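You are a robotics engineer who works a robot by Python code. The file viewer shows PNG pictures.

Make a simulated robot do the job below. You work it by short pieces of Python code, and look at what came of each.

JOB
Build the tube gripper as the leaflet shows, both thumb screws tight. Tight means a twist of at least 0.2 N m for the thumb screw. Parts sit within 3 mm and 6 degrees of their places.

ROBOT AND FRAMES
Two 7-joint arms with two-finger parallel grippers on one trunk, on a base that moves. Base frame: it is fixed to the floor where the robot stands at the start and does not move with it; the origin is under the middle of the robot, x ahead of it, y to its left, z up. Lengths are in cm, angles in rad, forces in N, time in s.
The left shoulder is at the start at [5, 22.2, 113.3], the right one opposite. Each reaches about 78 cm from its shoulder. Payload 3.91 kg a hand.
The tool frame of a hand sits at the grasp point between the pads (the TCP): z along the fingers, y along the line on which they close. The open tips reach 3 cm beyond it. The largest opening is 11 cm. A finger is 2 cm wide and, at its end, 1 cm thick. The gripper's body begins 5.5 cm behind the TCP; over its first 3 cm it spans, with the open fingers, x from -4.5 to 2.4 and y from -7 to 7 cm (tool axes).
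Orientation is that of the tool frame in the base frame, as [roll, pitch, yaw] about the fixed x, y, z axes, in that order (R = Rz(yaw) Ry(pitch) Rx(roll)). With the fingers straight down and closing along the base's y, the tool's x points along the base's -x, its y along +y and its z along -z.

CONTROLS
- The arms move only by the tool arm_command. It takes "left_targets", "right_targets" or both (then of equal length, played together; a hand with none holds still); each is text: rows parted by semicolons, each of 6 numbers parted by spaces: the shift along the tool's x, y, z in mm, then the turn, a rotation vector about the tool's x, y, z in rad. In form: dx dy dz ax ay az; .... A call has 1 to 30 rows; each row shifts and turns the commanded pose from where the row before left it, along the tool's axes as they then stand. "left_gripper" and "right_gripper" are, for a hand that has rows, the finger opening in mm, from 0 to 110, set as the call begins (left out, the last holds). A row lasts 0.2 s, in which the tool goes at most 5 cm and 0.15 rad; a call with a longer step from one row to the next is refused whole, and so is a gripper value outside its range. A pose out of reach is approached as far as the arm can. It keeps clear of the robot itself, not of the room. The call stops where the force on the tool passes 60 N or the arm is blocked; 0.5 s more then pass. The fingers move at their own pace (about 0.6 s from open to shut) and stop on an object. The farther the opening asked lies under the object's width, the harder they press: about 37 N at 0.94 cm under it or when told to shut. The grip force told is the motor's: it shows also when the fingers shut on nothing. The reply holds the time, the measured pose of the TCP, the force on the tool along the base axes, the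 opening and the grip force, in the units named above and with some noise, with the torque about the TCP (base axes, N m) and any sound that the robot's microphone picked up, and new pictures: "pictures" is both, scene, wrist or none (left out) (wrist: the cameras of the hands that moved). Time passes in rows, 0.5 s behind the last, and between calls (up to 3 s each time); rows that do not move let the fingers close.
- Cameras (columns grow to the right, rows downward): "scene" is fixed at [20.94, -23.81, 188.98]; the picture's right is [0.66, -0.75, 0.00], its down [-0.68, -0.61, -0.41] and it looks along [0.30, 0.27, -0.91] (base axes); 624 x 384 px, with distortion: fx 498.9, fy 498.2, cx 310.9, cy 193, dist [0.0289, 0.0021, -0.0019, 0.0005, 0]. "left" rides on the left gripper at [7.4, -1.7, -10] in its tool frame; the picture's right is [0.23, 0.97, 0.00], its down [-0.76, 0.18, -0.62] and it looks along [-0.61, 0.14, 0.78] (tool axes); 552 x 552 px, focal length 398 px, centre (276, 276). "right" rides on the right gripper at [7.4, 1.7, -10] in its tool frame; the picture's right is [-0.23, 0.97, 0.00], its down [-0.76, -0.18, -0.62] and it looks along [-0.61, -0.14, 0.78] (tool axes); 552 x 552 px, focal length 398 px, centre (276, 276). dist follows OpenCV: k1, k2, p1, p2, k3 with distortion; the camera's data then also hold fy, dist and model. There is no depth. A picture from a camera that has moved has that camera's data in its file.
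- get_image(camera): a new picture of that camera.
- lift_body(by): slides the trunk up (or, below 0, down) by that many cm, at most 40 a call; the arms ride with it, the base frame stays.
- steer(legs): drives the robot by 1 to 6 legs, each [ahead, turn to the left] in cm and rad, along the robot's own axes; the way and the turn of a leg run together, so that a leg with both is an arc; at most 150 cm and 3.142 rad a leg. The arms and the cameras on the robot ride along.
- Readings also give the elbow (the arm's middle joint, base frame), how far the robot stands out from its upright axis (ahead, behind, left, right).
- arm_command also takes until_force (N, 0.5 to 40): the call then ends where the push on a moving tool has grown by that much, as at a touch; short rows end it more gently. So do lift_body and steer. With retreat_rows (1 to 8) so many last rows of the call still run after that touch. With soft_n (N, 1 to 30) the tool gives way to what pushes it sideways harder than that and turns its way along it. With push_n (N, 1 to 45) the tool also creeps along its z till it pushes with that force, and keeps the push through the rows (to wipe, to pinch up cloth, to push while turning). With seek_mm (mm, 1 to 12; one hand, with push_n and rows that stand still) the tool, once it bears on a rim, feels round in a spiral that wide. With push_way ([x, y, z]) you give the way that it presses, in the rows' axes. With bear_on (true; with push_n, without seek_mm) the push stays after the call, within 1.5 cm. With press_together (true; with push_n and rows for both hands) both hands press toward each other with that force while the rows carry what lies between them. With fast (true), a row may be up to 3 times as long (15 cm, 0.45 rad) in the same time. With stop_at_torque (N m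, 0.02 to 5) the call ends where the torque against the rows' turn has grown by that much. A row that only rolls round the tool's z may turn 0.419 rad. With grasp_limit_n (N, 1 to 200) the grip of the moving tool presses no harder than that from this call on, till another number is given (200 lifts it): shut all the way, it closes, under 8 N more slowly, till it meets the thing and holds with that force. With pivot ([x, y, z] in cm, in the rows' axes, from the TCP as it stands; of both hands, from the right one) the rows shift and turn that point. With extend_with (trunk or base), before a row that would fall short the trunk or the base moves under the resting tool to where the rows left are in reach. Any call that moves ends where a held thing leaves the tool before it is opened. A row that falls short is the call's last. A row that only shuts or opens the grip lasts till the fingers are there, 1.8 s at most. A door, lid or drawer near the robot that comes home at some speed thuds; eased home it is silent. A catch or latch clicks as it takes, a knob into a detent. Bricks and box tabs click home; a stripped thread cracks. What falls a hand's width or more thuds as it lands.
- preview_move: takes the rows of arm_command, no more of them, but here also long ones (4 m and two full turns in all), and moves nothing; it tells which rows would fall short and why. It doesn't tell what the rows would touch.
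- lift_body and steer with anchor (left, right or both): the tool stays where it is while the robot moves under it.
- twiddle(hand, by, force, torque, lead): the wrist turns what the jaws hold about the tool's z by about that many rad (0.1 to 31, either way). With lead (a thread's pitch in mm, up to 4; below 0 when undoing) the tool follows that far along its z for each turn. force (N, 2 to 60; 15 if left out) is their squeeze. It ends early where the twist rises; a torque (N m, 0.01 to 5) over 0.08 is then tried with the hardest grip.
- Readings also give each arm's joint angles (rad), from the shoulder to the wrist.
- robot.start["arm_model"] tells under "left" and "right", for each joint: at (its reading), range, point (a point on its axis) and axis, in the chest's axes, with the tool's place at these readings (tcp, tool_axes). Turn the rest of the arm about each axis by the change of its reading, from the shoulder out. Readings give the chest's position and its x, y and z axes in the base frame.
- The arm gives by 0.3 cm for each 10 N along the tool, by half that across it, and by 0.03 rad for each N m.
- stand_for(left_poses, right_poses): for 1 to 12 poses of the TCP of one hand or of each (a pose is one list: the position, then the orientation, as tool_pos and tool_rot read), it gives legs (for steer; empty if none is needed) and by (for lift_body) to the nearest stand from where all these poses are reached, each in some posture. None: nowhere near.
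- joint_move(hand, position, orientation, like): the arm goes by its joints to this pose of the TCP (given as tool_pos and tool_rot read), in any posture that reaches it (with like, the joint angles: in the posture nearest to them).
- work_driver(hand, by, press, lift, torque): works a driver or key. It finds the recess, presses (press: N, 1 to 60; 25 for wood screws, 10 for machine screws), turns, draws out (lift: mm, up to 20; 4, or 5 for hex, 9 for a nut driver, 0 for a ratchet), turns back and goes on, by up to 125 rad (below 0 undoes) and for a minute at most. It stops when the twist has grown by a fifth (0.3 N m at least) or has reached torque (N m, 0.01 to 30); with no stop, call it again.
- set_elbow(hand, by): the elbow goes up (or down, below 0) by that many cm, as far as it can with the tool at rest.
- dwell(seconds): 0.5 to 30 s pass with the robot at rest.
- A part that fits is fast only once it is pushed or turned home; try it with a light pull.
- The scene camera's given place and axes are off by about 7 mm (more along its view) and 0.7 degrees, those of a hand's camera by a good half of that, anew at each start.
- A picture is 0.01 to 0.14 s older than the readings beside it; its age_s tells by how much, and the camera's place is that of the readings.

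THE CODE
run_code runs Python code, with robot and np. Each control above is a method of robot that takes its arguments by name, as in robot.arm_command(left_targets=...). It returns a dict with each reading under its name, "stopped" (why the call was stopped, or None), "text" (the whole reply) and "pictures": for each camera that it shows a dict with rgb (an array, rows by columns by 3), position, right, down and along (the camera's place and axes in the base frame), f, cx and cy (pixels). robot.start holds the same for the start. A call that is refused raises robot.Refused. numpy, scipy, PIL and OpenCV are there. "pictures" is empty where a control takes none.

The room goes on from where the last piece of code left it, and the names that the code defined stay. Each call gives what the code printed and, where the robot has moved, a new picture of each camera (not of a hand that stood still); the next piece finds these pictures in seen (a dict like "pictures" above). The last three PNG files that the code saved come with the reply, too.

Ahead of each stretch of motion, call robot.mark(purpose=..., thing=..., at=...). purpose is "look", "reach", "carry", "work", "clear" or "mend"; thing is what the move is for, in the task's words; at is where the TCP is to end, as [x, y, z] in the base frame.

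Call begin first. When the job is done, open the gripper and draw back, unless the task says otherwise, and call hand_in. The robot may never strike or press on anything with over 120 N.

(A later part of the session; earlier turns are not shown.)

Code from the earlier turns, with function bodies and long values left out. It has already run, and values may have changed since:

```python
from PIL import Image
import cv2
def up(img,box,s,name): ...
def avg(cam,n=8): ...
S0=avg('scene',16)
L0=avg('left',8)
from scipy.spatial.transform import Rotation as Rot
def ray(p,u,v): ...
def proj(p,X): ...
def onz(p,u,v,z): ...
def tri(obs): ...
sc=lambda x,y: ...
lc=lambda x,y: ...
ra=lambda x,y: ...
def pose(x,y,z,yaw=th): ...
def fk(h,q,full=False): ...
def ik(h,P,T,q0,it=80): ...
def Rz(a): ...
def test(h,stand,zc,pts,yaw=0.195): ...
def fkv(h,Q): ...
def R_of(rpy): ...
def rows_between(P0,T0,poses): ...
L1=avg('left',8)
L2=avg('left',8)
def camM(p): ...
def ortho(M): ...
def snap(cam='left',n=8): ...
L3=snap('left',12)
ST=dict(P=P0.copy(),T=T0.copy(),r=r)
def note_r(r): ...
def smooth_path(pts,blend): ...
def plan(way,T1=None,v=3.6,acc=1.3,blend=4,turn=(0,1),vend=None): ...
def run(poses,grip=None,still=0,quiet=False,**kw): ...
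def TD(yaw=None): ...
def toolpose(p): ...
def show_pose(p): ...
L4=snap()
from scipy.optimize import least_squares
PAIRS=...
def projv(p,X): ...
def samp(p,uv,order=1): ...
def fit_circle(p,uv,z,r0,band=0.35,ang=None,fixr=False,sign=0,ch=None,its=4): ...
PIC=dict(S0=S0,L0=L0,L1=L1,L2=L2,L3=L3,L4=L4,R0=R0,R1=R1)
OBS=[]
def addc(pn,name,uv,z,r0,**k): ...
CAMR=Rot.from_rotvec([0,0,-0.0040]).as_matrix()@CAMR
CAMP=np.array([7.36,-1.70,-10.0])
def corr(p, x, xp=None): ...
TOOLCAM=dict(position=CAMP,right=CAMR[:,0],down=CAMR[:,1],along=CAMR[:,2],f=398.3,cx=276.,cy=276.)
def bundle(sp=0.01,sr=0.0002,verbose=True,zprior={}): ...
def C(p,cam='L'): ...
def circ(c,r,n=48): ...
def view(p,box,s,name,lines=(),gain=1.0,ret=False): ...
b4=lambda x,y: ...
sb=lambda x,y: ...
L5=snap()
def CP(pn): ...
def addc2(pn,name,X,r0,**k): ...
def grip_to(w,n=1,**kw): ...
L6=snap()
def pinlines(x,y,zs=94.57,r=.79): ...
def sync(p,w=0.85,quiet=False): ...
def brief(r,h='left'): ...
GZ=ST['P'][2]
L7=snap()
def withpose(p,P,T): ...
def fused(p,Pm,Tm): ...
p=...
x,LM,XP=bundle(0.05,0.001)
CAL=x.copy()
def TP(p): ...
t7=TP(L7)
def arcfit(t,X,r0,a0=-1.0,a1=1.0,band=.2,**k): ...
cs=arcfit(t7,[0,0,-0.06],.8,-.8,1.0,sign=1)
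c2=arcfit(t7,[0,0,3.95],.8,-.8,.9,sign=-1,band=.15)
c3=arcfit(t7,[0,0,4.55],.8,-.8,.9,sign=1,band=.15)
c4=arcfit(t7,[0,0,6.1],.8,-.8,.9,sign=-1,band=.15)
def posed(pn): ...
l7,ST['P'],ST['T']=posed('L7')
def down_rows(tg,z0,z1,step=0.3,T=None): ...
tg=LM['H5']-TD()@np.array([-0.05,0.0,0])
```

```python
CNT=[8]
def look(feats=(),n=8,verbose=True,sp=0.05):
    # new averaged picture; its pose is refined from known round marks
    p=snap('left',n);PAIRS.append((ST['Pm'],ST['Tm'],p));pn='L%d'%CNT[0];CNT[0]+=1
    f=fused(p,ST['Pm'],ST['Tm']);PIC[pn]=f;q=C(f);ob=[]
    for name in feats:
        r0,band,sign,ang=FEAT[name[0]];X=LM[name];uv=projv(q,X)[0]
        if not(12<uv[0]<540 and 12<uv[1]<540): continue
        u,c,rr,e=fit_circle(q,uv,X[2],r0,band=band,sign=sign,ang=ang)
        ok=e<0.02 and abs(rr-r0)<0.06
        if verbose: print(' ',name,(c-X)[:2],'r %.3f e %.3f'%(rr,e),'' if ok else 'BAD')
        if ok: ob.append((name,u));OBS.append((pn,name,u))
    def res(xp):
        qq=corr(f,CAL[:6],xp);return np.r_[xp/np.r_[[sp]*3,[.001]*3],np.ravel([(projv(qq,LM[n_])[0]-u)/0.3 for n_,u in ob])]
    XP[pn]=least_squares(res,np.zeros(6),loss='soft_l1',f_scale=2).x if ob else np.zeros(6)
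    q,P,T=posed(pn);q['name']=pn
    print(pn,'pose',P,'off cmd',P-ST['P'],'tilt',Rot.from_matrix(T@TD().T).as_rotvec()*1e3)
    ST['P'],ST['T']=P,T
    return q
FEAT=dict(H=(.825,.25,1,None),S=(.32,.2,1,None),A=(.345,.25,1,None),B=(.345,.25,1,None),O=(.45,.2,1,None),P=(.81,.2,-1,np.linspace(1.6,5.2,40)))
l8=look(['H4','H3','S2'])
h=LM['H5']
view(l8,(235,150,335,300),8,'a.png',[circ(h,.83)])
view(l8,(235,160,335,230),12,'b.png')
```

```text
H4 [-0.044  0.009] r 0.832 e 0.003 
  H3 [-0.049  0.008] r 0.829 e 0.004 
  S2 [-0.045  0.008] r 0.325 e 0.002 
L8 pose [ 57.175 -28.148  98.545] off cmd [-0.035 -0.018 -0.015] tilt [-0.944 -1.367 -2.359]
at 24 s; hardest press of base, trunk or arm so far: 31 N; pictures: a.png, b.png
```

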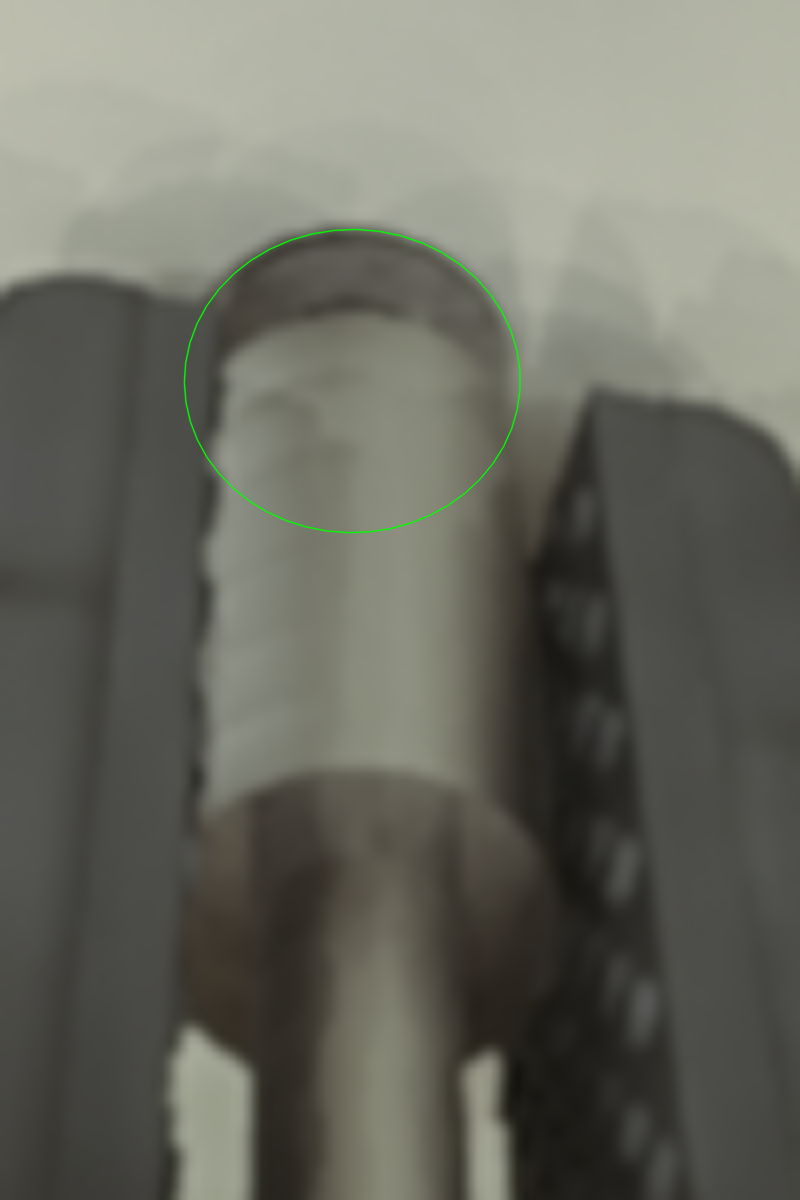

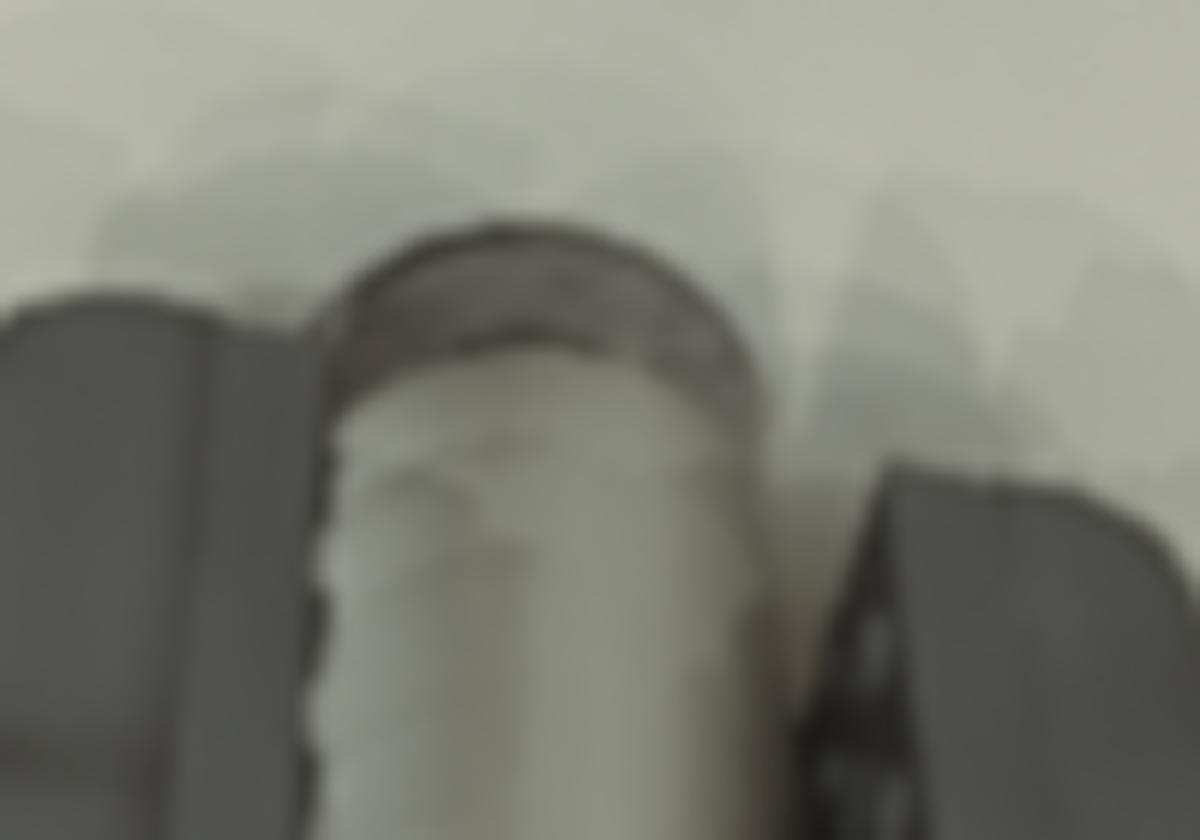

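```python
def V(p,z): return np.array([p[0],p[1],z],float)
def fetch_pin(i):
    p=ST['P'].copy();P=LM['P%d'%i]
    robot.mark(purpose='clear',thing='pin',at=V(p,106.5).tolist())
    grip_to(28,quiet=True)
    robot.mark(purpose='reach',thing='pin %d'%(6-i),at=V(P,94.55).tolist())
    run(plan([V(p,107),V(P,104.5),V(P,102.2)],TD(),blend=[2,2]))
    q=look(['P%d'%j for j in range(1,i+1)]+['O5','O3'])
    u,c,rr,e=fit_circle(q,projv(q,V(P,94.53))[0],94.53,.81,band=.2,sign=-1,ang=FEAT['P'][3]);print('pin at',c,rr,e)
    assert np.linalg.norm(c[:2]-P[:2])<.3
    run(plan([V(c,100),V(c,94.55)],TD(),v=2.5))
    r=grip_to(0);assert 1.35<r['left_grip_width']<1.65
    return q
def carry_pin(i):
    p=ST['P'].copy();H=LM['H%d'%i]
    robot.mark(purpose='carry',thing='pin %d'%(6-i),at=V(H,98.55).tolist())
    run(plan([V(p,103),V(H,103)+[.15,.1,0],V(H,101)+[.15,.1,0]],TD(),blend=[4.5,1.5]))
    q=look(['H%d'%j for j in range(1,i)]+['S1','S2'])
    t=TP(q);cs=arcfit(t,[0,0,0],.8,-.8,1.0,sign=1);c2=arcfit(t,[0,0,3.68],.8,-.8,.9,sign=-1,band=.2);c4=arcfit(t,[0,0,5.78],.8,-.8,.9,sign=-1,band=.15)
    view(t,(220,130,340,370),4,'a.png',[circ(c,.8) for c in (cs,c2,c4)])
    return q,cs,c2,c4
q=fetch_pin(4);q,cs,c2,c4=carry_pin(4)
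```

```text
t 28.5 pos [54.08, 12.0, 102.25] rot [-3.14, 0.002, -2.951] F [-0.4, -0.6, 1.4] M [0.02, 0.02, 0.01] w 2.84 g 0.1
  P2 [ 0.021 -0.008] r 0.819 e 0.005 
  P3 [ 0.007 -0.047] r 0.820 e 0.002 
  P4 [ 0.008 -0.04 ] r 0.816 e 0.002 
L9 pose [ 54.09   12.019 102.261] off cmd [ 0.058 -0.027  0.061] tilt [-0.759 -1.245  0.08 ]
pin at [54.026 12.043 94.53 ] 0.8149505805680705 0.002324016259794945
t 29.8 pos [54.04, 12.17, 94.52] rot [-3.14, 0.002, -2.951] F [0.8, 0.3, -0.4] M [0.01, -0.01, 0.02] w 2.84 g 0.0
t 30.4 pos [54.04, 12.16, 94.54] rot [-3.14, 0.002, -2.951] F [-0.4, -0.5, 0.7] M [0.03, -0.05, 0.01] w 1.51 g 36.8
   >> left_mean force: [0.29, -0.04, 0.37]
t 33.8 pos [56.61, -23.32, 100.89] rot [3.137, -0.002, -2.949] F [-0.1, -0.6, -1.6] M [0.02, -0.02, -0.04] w 1.51 g 37.0
  H2 [0.059 0.001] r 0.827 e 0.005 
  H3 [ 0.058 -0.018] r 0.829 e 0.003 
  S2 [ 0.055 -0.021] r 0.321 e 0.004 
L10 pose [ 56.576 -23.35  100.877] off cmd [ 0.116 -0.044 -0.123] tilt [4.08  3.142 1.58 ]
arc [-0.049  0.011  0.   ] e 0.021
arc [0.001 0.013 3.68 ] e 0.004
arc [-0.006  0.016  5.78 ] e 0.008
at 34 s; hardest press of base, trunk or arm so far: 31 N; pictures: scene, left, a.png
```

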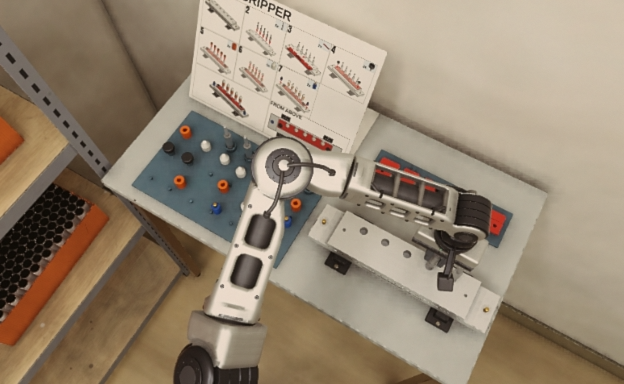

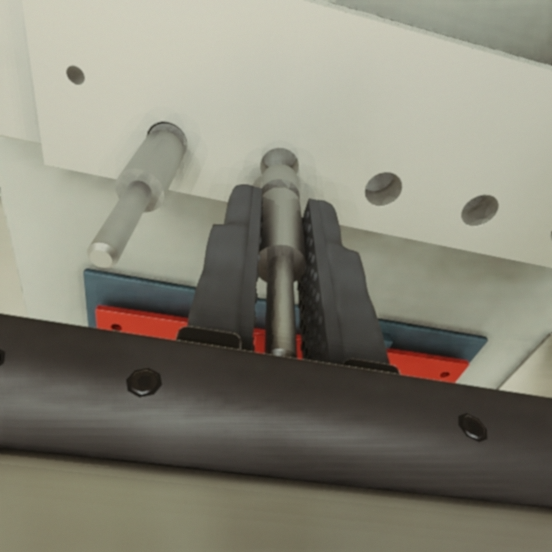

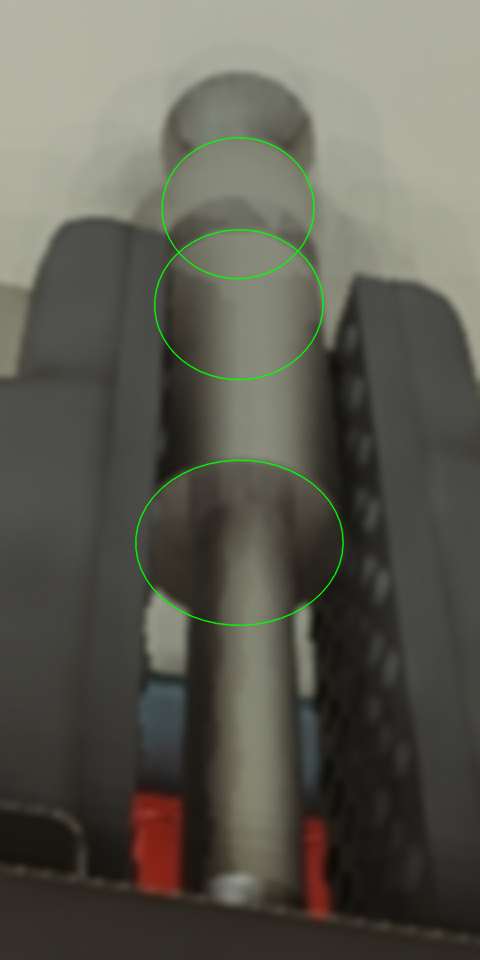

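```python
def insert_pin(i,off):
    tg=LM['H%d'%i]-TD()@np.array([off[0],off[1],0])
    r=run(down_rows(tg,100.75,98.15),until_force=6)
    q=look(['H%d'%j for j in range(1,i)]+['S1','S2'],verbose=False)
    view(q,(235,150,335,300),5,'b.png',[circ(LM['H%d'%i],.83)])
    return ST['P'][2]
z=insert_pin(4,(-0.01,0.01))
```

```text
t 36.6 pos [56.23, -23.35, 98.52] rot [-3.137, 0.003, -2.948] F [0.1, -0.6, 0.5] M [0.0, 0.01, 0.01] w 1.51 g 37.4
   >> stopped in row 10 (left hand): the force on the tool changed by as much as was asked; the commanded pose now lies on the row's line, as far along as the tool got
L11 pose [ 56.231 -23.364  98.502] off cmd [ 0.001 -0.014 -0.018] tilt [-4.04  -3.148  0.839]
at 37 s; hardest press of base, trunk or arm so far: 31 N; pictures: scene, left, b.png
```

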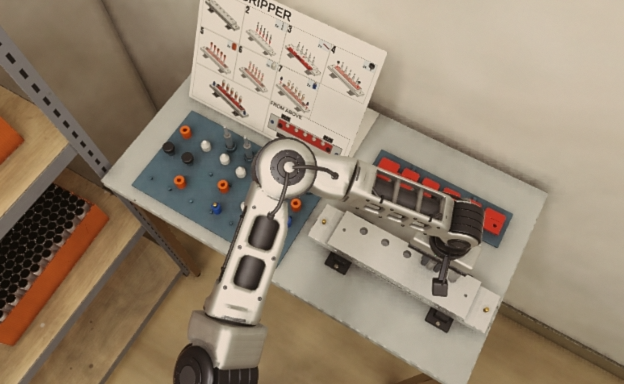

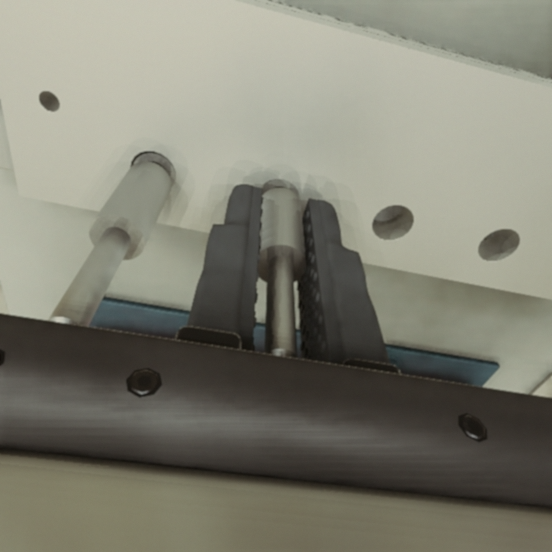

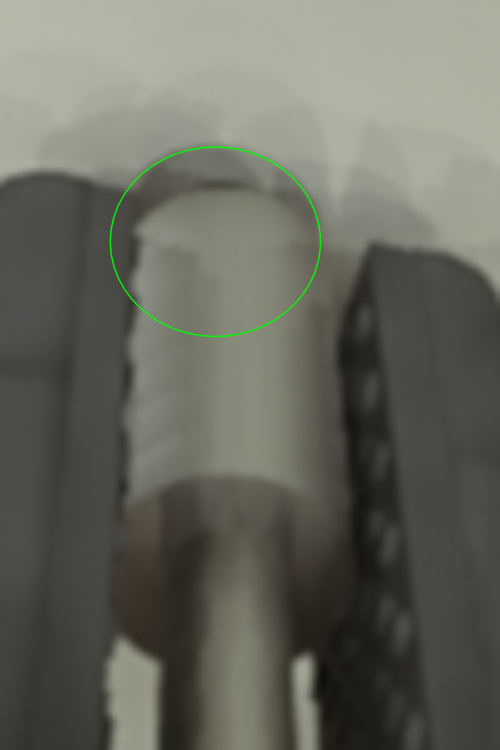

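```python
def note_r(r):
    ST['r']=r;ST['Pm']=np.array(r['left_tool_pos'],float);ST['Tm']=R_of(r['left_tool_rot'])
    if r['stopped']:
        ST['P']=ST['Pm'].copy()
        if 'on the row' not in r['text']: ST['T']=ST['Tm'].copy()
_look=look
def look(*a,gain=0.25,**k):
    Tc=ST['T'].copy();q=_look(*a,**k);q['P'],q['T']=ST['P'].copy(),ST['T'].copy()
    ST['T']=Rot.from_rotvec(gain*Rot.from_matrix(ST['T']@Tc.T).as_rotvec()).as_matrix()@Tc
    return q
def carry_pin(i):
    p=ST['P'].copy();H=LM['H%d'%i]
    robot.mark(purpose='carry',thing='pin %d'%(6-i),at=V(H,98.55).tolist())
    run(plan([V(p,103),V(H,103),V(H,101)],TD(),blend=[4.5,1.5]))
    q=look(['H%d'%j for j in range(1,i)]+['S1','S2'])
    t=TP(q);cs=arcfit(t,[0,0,0],.8,-.8,1.0,sign=1);c2=arcfit(t,[0,0,3.68],.8,-.8,.9,sign=-1,band=.2);c4=arcfit(t,[0,0,5.78],.8,-.8,.9,sign=-1,band=.15)
    view(t,(220,130,340,370),4,'a.png',[circ(c,.8) for c in (cs,c2,c4)])
    return q,cs,c2,c4
def do_pin(i):
    fetch_pin(i);q,cs,c2,c4=carry_pin(i)
    off=np.median([cs[:2],c2[:2],c4[:2]],0);assert np.abs(off).max()<.2 and np.abs(c2-cs)[:2].max()<.15
    return insert_pin(i,off)
z=do_pin(3)
```

```text
t 41.0 pos [53.11, 17.3, 102.17] rot [3.14, -0.003, -2.952] F [0.0, 1.1, -0.2] M [0.0, -0.01, 0.0] w 2.81 g 0.1
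  P1 [ 0.032 -0.033] r 0.807 e 0.005 
  P2 [ 0.03  -0.073] r 0.810 e 0.004 
  P3 [ 0.017 -0.114] r 0.814 e 0.003 
L12 pose [ 53.121  17.309 102.104] off cmd [ 0.04   0.089 -0.096] tilt [ 0.767  3.071 -1.039]
pin at [53.034 17.185 94.53 ] 0.8063337214223276 0.002919329905982622
t 42.3 pos [53.09, 17.14, 94.68] rot [-3.141, -0.004, -2.95] F [0.3, 0.2, 1.1] M [0.0, 0.01, 0.02] w 2.81 g 0.0
t 42.9 pos [53.08, 17.15, 94.67] rot [-3.141, -0.004, -2.95] F [0.2, -0.5, -0.9] M [-0.01, 0.0, -0.01] w 1.5 g 37.7
   >> left_mean force: [0.05, -0.09, 0.28]
t 46.3 pos [55.45, -18.78, 100.98] rot [3.14, -0.001, -2.95] F [0.1, 0.6, -0.2] M [0.01, -0.01, 0.0] w 1.5 g 37.2
  H1 [ 0.062 -0.086] r 0.823 e 0.006 
  H2 [ 0.069 -0.083] r 0.826 e 0.003 
L13 pose [ 55.347 -18.695 101.025] off cmd [-0.044 -0.052  0.025] tilt [2.03  1.078 0.608]
arc [ 0.104 -0.087  0.   ] e 0.022
arc [ 0.089 -0.014  3.68 ] e 0.005
arc [ 0.067 -0.004  5.78 ] e 0.005
t 49.0 pos [55.48, -18.57, 98.66] rot [-3.141, -0.003, -2.95] F [-0.9, 0.0, 1.0] M [0.02, 0.02, 0.02] w 1.5 g 36.6
   >> stopped in row 10 (left hand): the force on the tool changed by as much as was asked; the commanded pose now lies on the row's line, as far along as the tool got
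L14 pose [ 55.443 -18.57   98.682] off cmd [-0.037 -0.     0.022] tilt [-1.908  3.189 -0.108]
at 49 s; hardest press of base, trunk or arm so far: 31 N; pictures: scene, left, a.png, b.png
```

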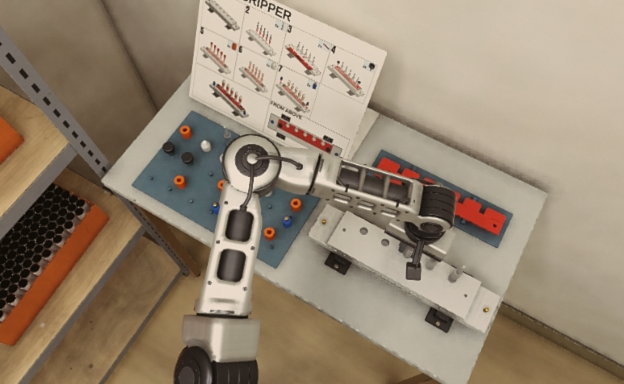

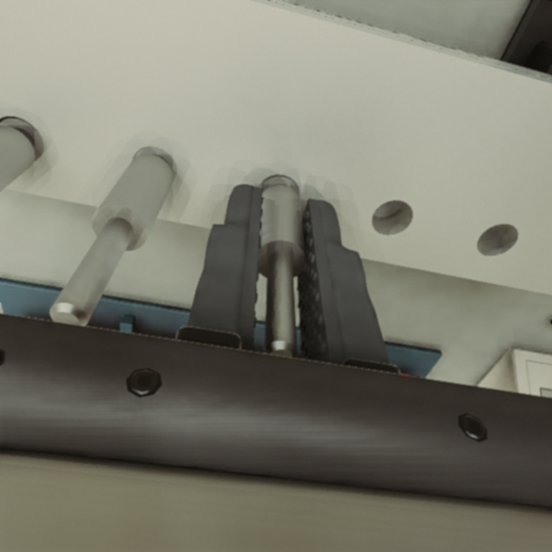

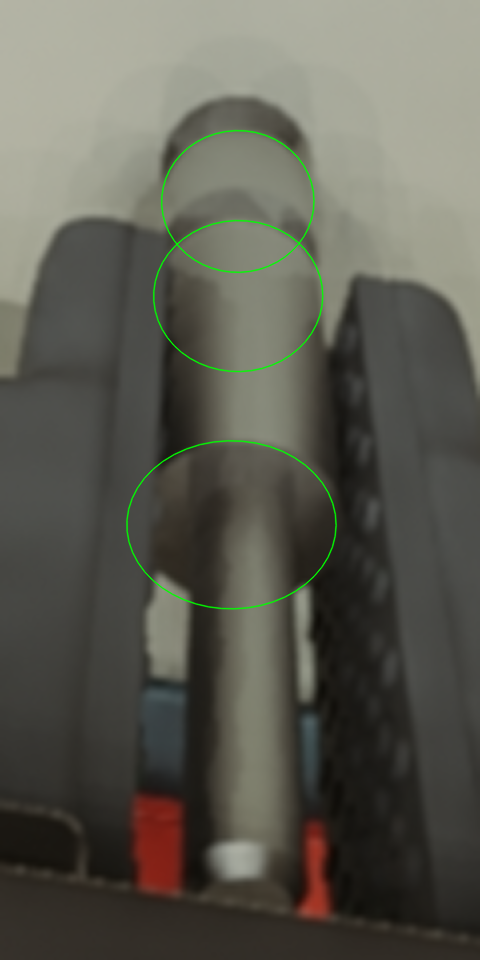

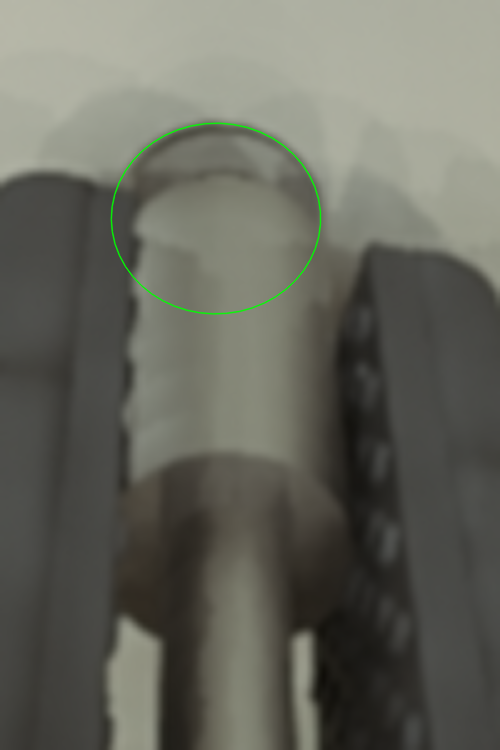

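```python
def carry_pin(i):
    p=ST['P'].copy();H=LM['H%d'%i];dz=ST['Pm'][2]-94.53
    robot.mark(purpose='carry',thing='pin %d'%(6-i),at=V(H,98.55).tolist())
    run(plan([V(p,103),V(H,103),V(H,101)],TD(),blend=[4.5,1.5]))
    q=look(['H%d'%j for j in range(1,i)]+['S1','S2']+(['O5'] if i<3 else []))
    t=TP(q);cs=arcfit(t,[0,0,dz],.8,-.6,.8,sign=1);c2=arcfit(t,[0,0,3.68+dz],.8,-.8,.9,sign=-1,band=.2);c4=arcfit(t,[0,0,5.78+dz],.8,-.8,.9,sign=-1,band=.15)
    view(t,(220,130,340,370),4,'a.png',[circ(c,.8) for c in (cs,c2,c4)])
    return q,cs,c2,c4
z=do_pin(2)
```

```text
t 53.3 pos [52.11, 22.25, 102.21] rot [-3.141, 0.002, -2.95] F [0.2, 0.5, -1.0] M [-0.03, -0.02, -0.01] w 2.8 g 0.1
  P1 [-0.022 -0.003] r 0.808 e 0.004 
  P2 [-0.023 -0.021] r 0.805 e 0.002 
L15 pose [ 52.129  22.278 102.196] off cmd [ 0.088  0.026 -0.004] tilt [ 0.461 -1.213 -0.569]
pin at [52.05  22.249 94.53 ] 0.8061055048028118 0.0022188226600149356
t 54.7 pos [52.11, 22.32, 94.66] rot [3.14, 0.002, -2.95] F [0.0, -0.5, 0.1] M [0.01, 0.01, -0.01] w 2.8 g 0.0
t 55.2 pos [52.11, 22.32, 94.67] rot [-3.141, 0.002, -2.95] F [0.7, -0.7, 0.2] M [-0.03, -0.03, -0.02] w 1.52 g 37.2
   >> left_mean force: [-0.19, 0.09, 0.1]
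t 58.5 pos [54.51, -13.96, 101.15] rot [-3.141, 0.002, -2.949] F [0.8, 0.2, -0.4] M [0.02, -0.01, -0.01] w 1.52 g 37.0
  H1 [-0.001 -0.006] r 0.828 e 0.003 
  S1 [-0.013 -0.007] r 0.315 e 0.006 
L16 pose [ 54.544 -13.944 101.089] off cmd [ 0.073 -0.052  0.089] tilt [ 0.784 -1.342  0.237]
arc [-0.064  0.024  0.14 ] e 0.007
arc [-0.019  0.008  3.82 ] e 0.004
arc [-0.018  0.007  5.92 ] e 0.004
t 61.1 pos [54.39, -13.95, 98.58] rot [3.14, 0.003, -2.95] F [1.2, 0.1, 0.2] M [0.02, -0.03, 0.03] w 1.52 g 37.0
   >> stopped in row 10 (left hand): the force on the tool changed by as much as was asked; the commanded pose now lies on the row's line, as far along as the tool got
L17 pose [ 54.395 -13.877  98.624] off cmd [0.005 0.073 0.044] tilt [ 1.689 -2.016 -0.063]
at 61 s; hardest press of base, trunk or arm so far: 31 N; pictures: scene, left, a.png, b.png
```

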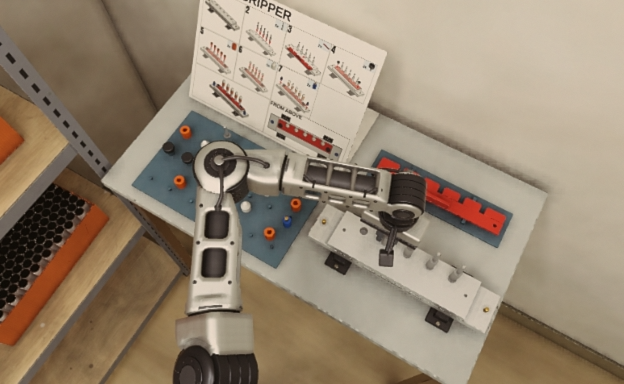

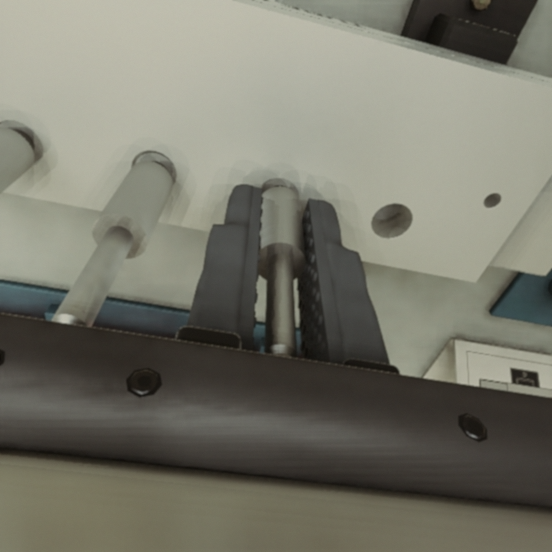

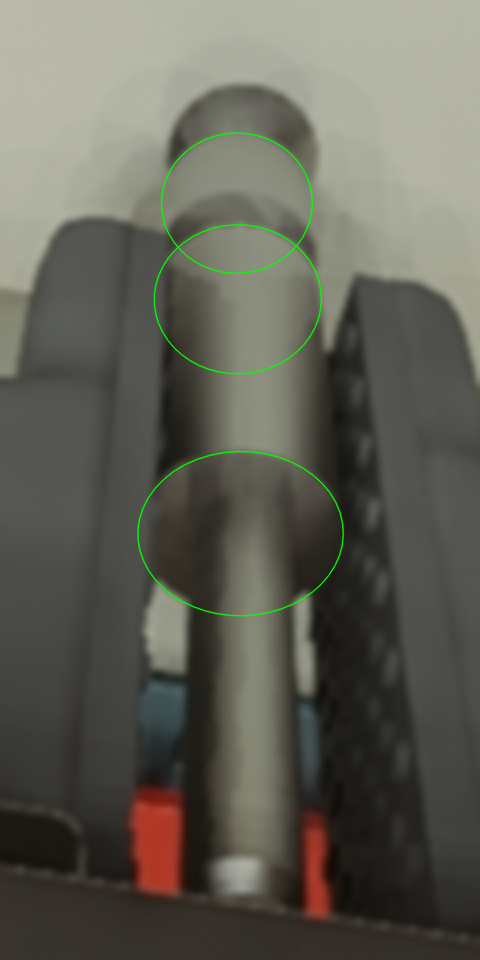

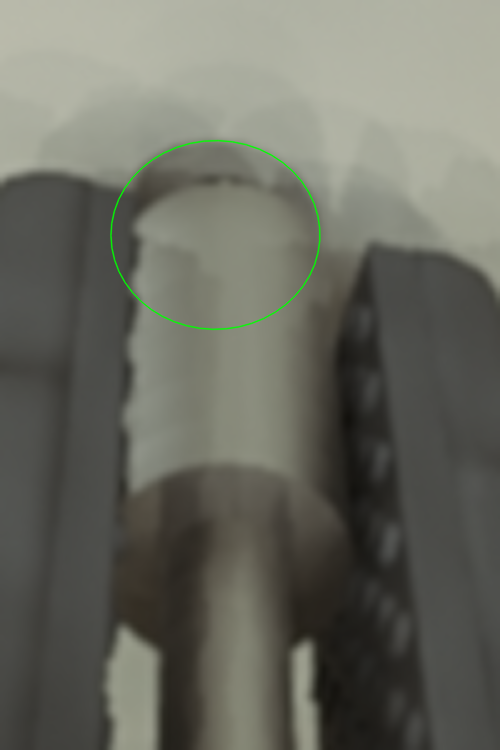

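```python
qP1=fetch_pin(1);q,cs,c2,c4=carry_pin(1)
off=np.median([cs[:2],c2[:2],c4[:2]],0);assert np.abs(off).max()<.2 and np.abs(c2-cs)[:2].max()<.15
insert_pin(1,off)
view(qP1,(0,0,552,400),2,'c.png')
```

```text
t 65.6 pos [51.02, 27.32, 102.34] rot [3.14, 0.002, -2.95] F [0.3, -0.7, -0.2] M [0.03, 0.0, 0.0] w 2.83 g 0.1
  P1 [0.004 0.064] r 0.813 e 0.003 
L18 pose [ 51.042  27.207 102.33 ] off cmd [-0.028 -0.129  0.13 ] tilt [ 2.238 -0.808 -0.016]
pin at [51.067 27.338 94.53 ] 0.8118255589091925 0.003080905805209532
t 67.1 pos [51.07, 27.48, 94.62] rot [3.14, 0.002, -2.95] F [0.0, 0.5, 0.3] M [-0.01, 0.01, 0.03] w 2.83 g 0.1
t 67.6 pos [51.06, 27.49, 94.61] rot [3.14, 0.002, -2.95] F [-0.4, 0.0, -0.8] M [-0.02, 0.0, 0.01] w 1.55 g 37.1
   >> left_mean force: [-0.35, 0.15, 0.14]
t 71.1 pos [53.48, -9.03, 100.97] rot [3.14, 0.002, -2.95] F [0.6, 0.1, -1.5] M [0.02, 0.0, 0.02] w 1.55 g 36.7
  S1 [-0.018 -0.02 ] r 0.321 e 0.004 
L19 pose [ 53.512  -9.032 101.   ] off cmd [-0.047  0.106  0.   ] tilt [ 1.587 -0.86  -0.326]
arc [-0.135  0.047  0.08 ] e 0.011
arc [-0.068  0.02   3.76 ] e 0.004
arc [-0.06   0.017  5.86 ] e 0.005
t 73.8 pos [53.5, -9.18, 98.46] rot [3.14, 0.003, -2.95] F [0.9, -0.1, 0.9] M [0.03, 0.0, -0.05] w 1.55 g 36.5
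   >> stopped in row 10 (left hand): the force on the tool changed by as much as was asked; the commanded pose now lies on the row's line, as far along as the tool got
L20 pose [53.505 -9.188 98.429] off cmd [ 0.005 -0.008 -0.031] tilt [ 1.438 -2.385 -0.861]
at 74 s; hardest press of base, trunk or arm so far: 31 N; pictures: scene, left, a.png, b.png, c.png
```

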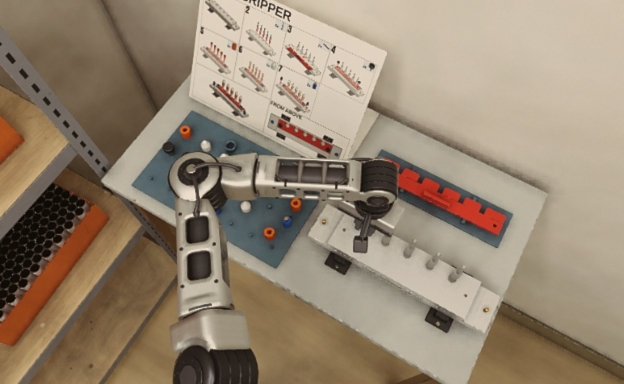

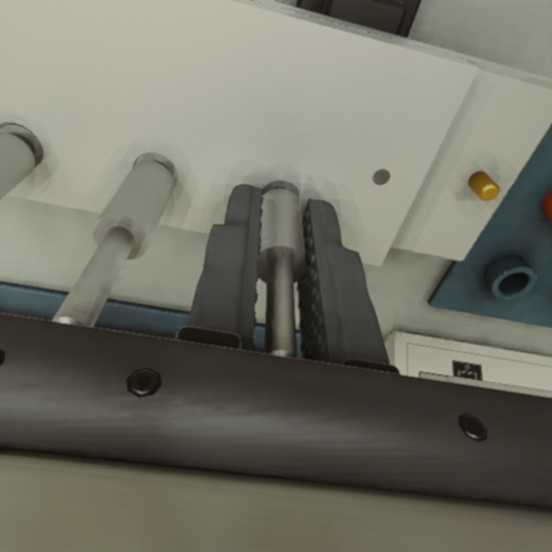

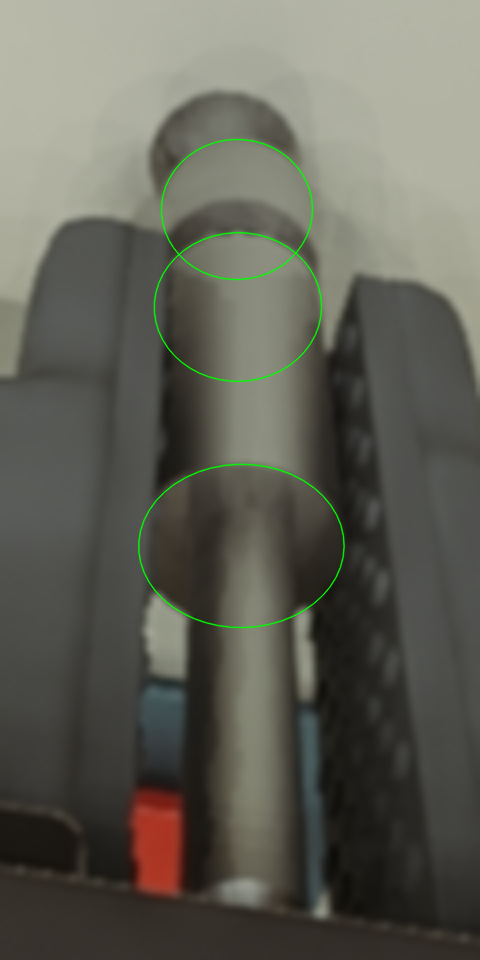

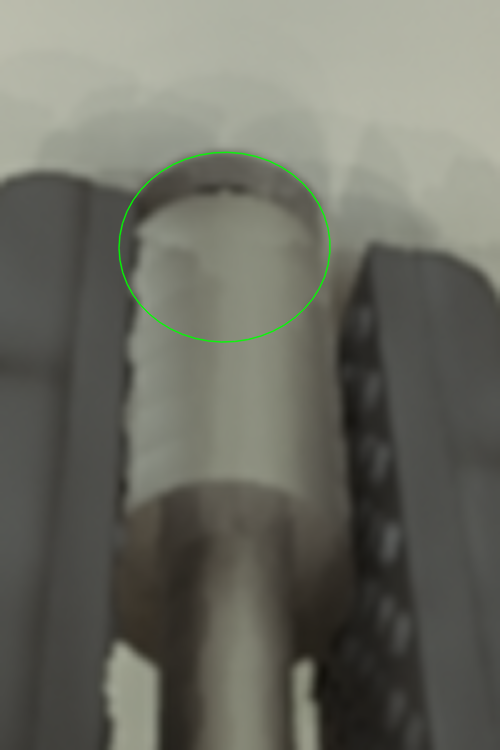

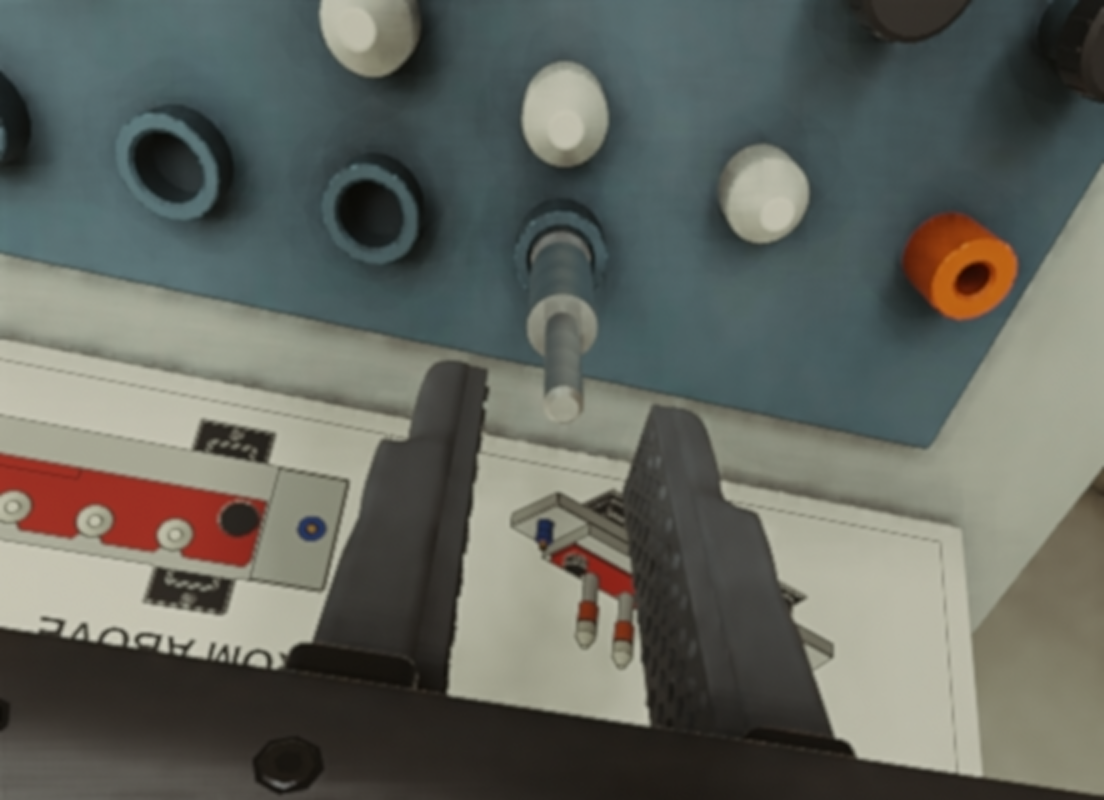

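```python
import time;t0=time.time()
x,LM,XP=bundle(0.05,0.001);CAL=x.copy();print(time.time()-t0)
def PQ(pn): return posed(pn)[0] if pn[0]=='L' else (C(S0,'S') if pn=='S0' else corr(PIC[pn],CAL[6:12],XP[pn]))
def rect(p,o,ax,ay,z,ur,vr,s=40,grid=True):
    # picture laid onto the plane z; right = -ay, up = ax
    us=np.arange(ur[1],ur[0],-1/s);vs=np.arange(vr[1],vr[0],-1/s);U,Vv=np.meshgrid(us,vs,indexing='ij')
    X=V(o,z)+U[...,None]*ax+Vv[...,None]*ay;im=samp(p,projv(p,X.reshape(-1,3)).reshape(*U.shape,2),3).clip(0,255).astype(np.uint8).copy()
    if grid:
        for u in range(int(np.ceil(ur[0])),int(ur[1])+1):
            for v in range(int(np.ceil(vr[0])),int(vr[1])+1): cv2.circle(im,(int(round((vr[1]-v)*s)),int(round((ur[1]-u)*s))),2 if (u==0 or v==0) else 1,(0,255,0),-1)
    return im
PC=(LM['A']+LM['B'])/2;pey=V(LM['A']-LM['B'],0);pey/=np.linalg.norm(pey);pex=np.array([pey[1],-pey[0],0]);print(PC,np.arctan2(pex[1],pex[0]))
Image.fromarray(np.vstack([rect(PQ(n),PC,pex,pey,PC[2],(-4,5),(-16,16)) for n in ('L2','L3','S0')])).save('a.png')
SC=(LM['S1']+LM['S2'])/2;ey=V(LM['H1']-LM['H5'],0);ey/=np.linalg.norm(ey);ex=np.array([ey[1],-ey[0],0]);print(SC,np.arctan2(ex[1],ex[0]),[(n,round((LM[n]-SC)@ex,3),round((LM[n]-SC)@ey,3)) for n in 'S1 S2 H1 H2 H3 H4 H5'.split()])
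Image.fromarray(np.vstack([rect(PQ(n),SC,ex,ey,SC[2],(-6,5),(-16,16)) for n in ('L2','L4')])).save('b.png')
Image.fromarray(np.hstack([view(PQ('L2'),(300,195,370,265),8,'',ret=True),view(PQ('L3'),(362,170,432,240),8,'',ret=True)])).save('c.png')
```

```text
cost 29.750837745059606 n 181
L [-0.081 -0.023  0.267] [-1.354 -4.777  1.475] sd [0.016 0.08  0.108] [1.162 0.834 0.687]
R [ 0.132  0.064  0.134 -0.002 -0.002  0.002] S [-0.562  0.062 -0.477  0.006  0.005  0.004] fing [0.953 2.96  0.068] [0.01  0.127 0.016]
{'L2': 0.1, 'L3': 0.07, 'L4': 0.11, 'R1': 0.08, 'S0': 0.09, 'R0': 0.05, 'L0': 0.07, 'L1': 0.07, 'L5': 0.11, 'L7': 0.03, 'L6': 0.03, 'L8': 0.02, 'L9': 0.03, 'L10': 0.04, 'L11': 0.03, 'L12': 0.04, 'L13': 0.05, 'L14': 0.03, 'L15': 0.02, 'L16': 0.04, 'L17': 0.01, 'L18': 0.02, 'L19': 0.01, 'L20': 0.01, 'fing': 0.24}
{'A': [68.85, -2.68, 90.0], 'B': [74.17, -28.56, 90.01], 'H1': [53.56, -9.15, 94.11], 'H2': [54.48, -13.9, 94.12], 'H3': [55.4, -18.65, 94.11], 'H4': [56.32, -23.41, 94.11], 'H5': [57.23, -28.15, 94.11], 'O1': [46.8, 37.47, 90.89], 'O2': [37.24, 29.04, 90.89], 'O3': [42.74, 21.16, 90.89], 'O4': [41.44, 6.03, 90.89], 'O5': [49.96, 6.24, 90.89], 'P1': [51.07, 27.33, 94.56], 'P2': [52.05, 22.24, 94.56], 'P3': [53.06, 17.16, 94.48], 'P4': [54.03, 12.03, 94.52], 'P5': [55.0, 6.94, 94.55], 'S1': [51.13, -6.03, 94.11], 'S2': [56.13, -31.98, 94.11]}
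8.089860200881958
[ 71.512 -15.623  90.005] 0.20290013931011994
[ 53.63  -19.005  94.114] 0.19050038367600564 [('S1', np.float64(-0.003), np.float64(13.21)), ('S2', np.float64(0.003), np.float64(-13.21)), ('H1', np.float64(1.8), np.float64(9.692)), ('H2', np.float64(1.797), np.float64(4.854)), ('H3', np.float64(1.8), np.float64(0.011)), ('H4', np.float64(1.802), np.float64(-4.836)), ('H5', np.float64(1.8), np.float64(-9.662))]
at 74 s; hardest press of base, trunk or arm so far: 31 N; pictures: a.png, b.png, c.png
```

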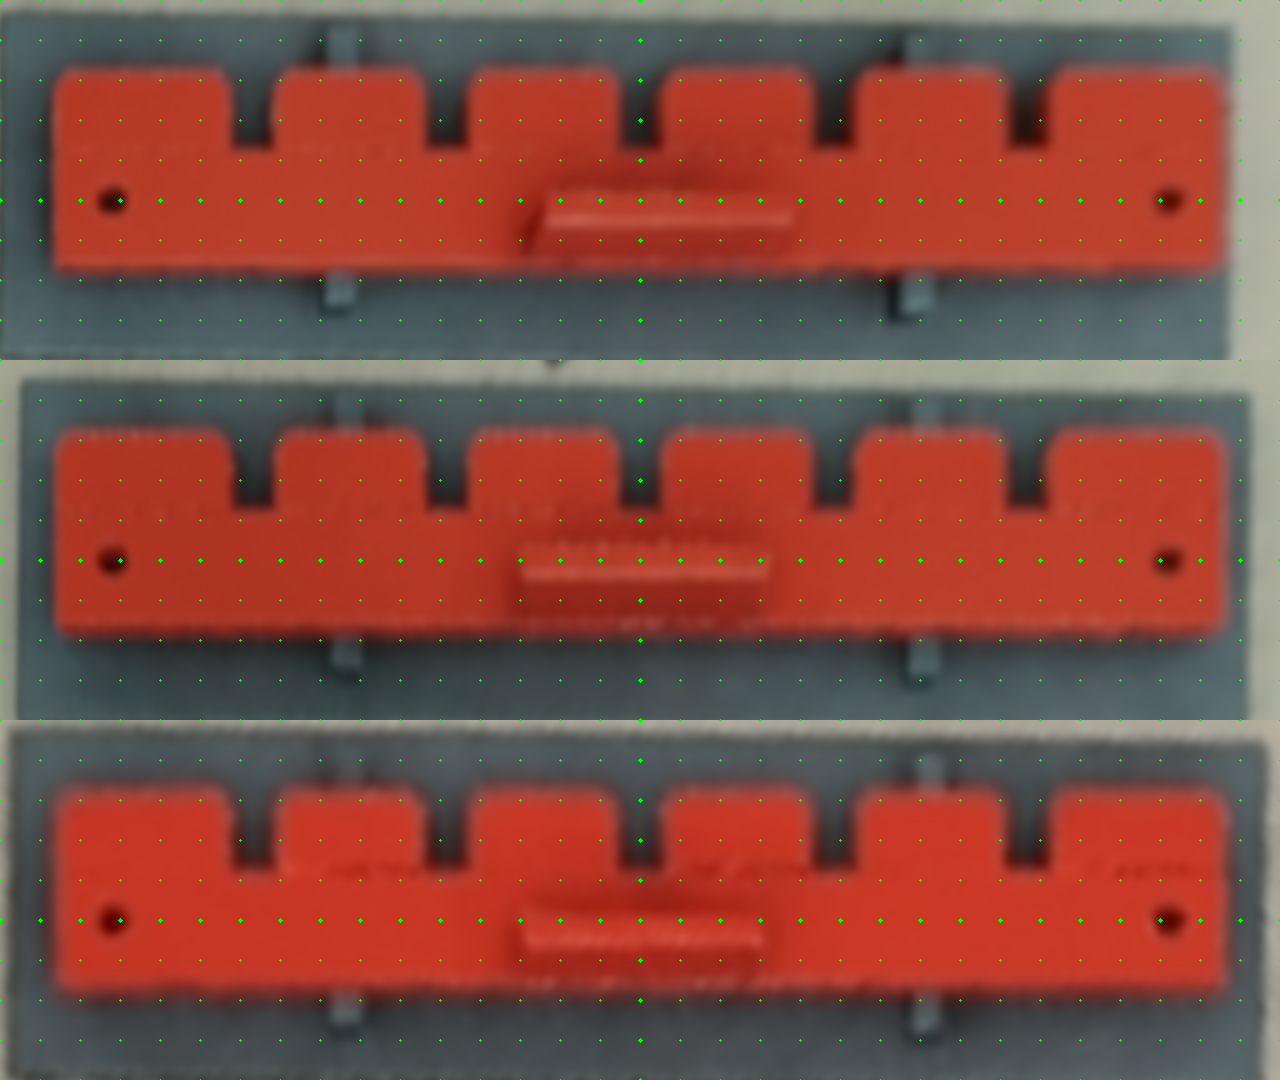

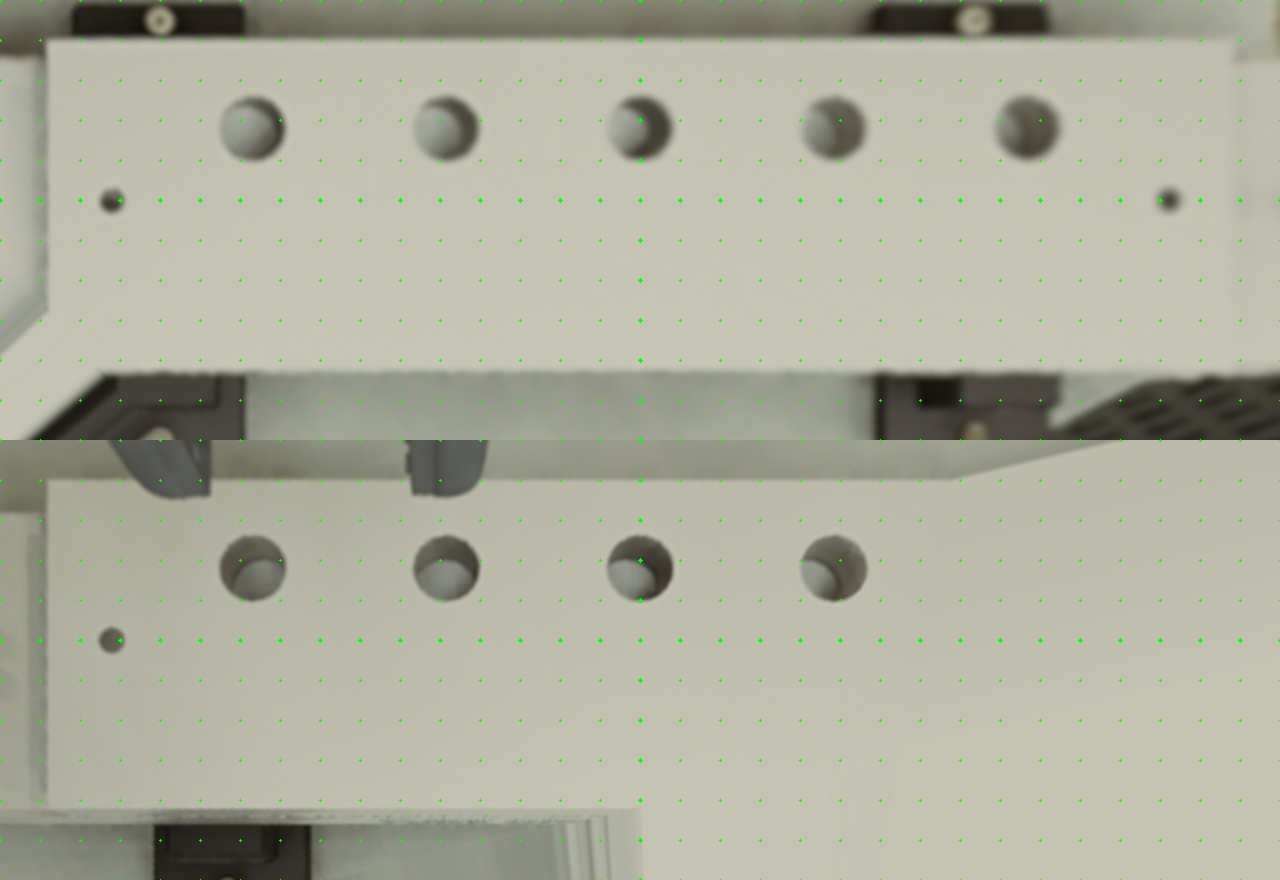

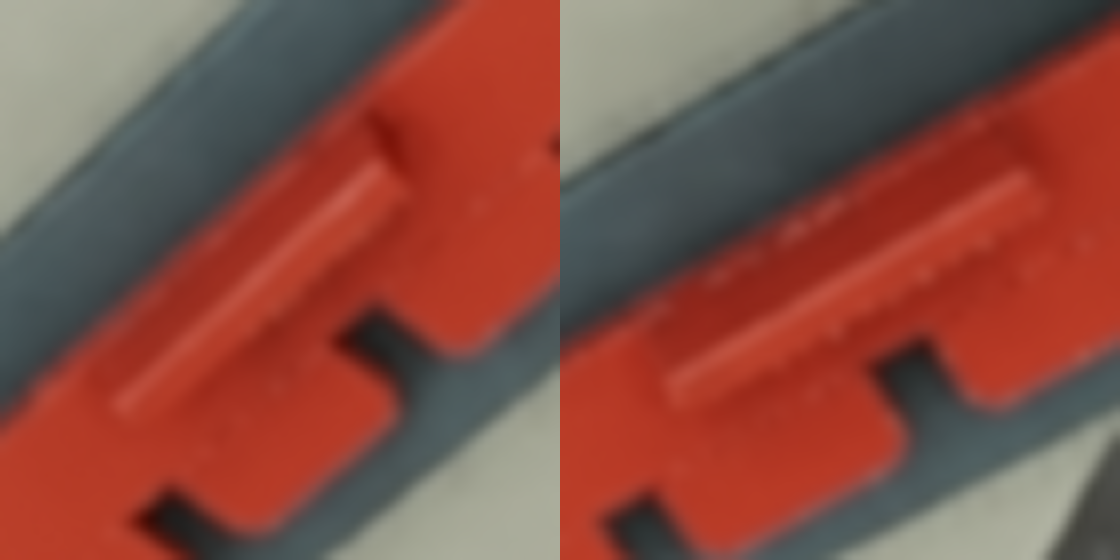

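```python
YAW=0.1905;PY=0.2029
RIB=PC-1.2*pex
p=ST['P'].copy()
robot.mark(purpose='clear',thing='pin 5',at=V(p,106.5).tolist())
grip_to(28,quiet=True)
run(plan([V(p,106.6)],TD(),v=3.6),quiet=True)
robot.mark(purpose='reach',thing='red plate',at=V(RIB,93.3).tolist())
run(plan([V(RIB,106.6),V(RIB,98.5)],TD(PY),blend=7),grip=76)
q=look(['A','B'])
def box(c,ax,ay,u0,u1,v0,v1,z): return np.array([V(c,z)+u*ax+v*ay for u,v in ((u0,v0),(u1,v0),(u1,v1),(u0,v1),(u0,v0))])
view(q,(60,60,500,300),3,'a.png',[box(PC,pex,pey,-1.6,-.8,-3,3,91.8),box(PC,pex,pey,-1.6,3.3,-14.65,14.65,90.0)]+[box(PC,pex,pey,1.35,3.3,v-.48,v+.48,90.0) for v in (-4.84,0,4.84)])
qPL=q
```

```text
t 78.2 pos [70.35, -15.88, 98.43] rot [3.138, -0.002, -2.944] F [-0.3, -0.8, 0.0] M [0.01, -0.02, 0.01] w 7.56 g 0.1
  A [0.048 0.016] r 0.381 e 0.009 
L21 pose [ 70.297 -15.954  98.408] off cmd [-0.04  -0.089 -0.092] tilt [2.854 4.301 7.665]
at 78 s; hardest press of base, trunk or arm so far: 31 N; pictures: scene, left, a.png
```

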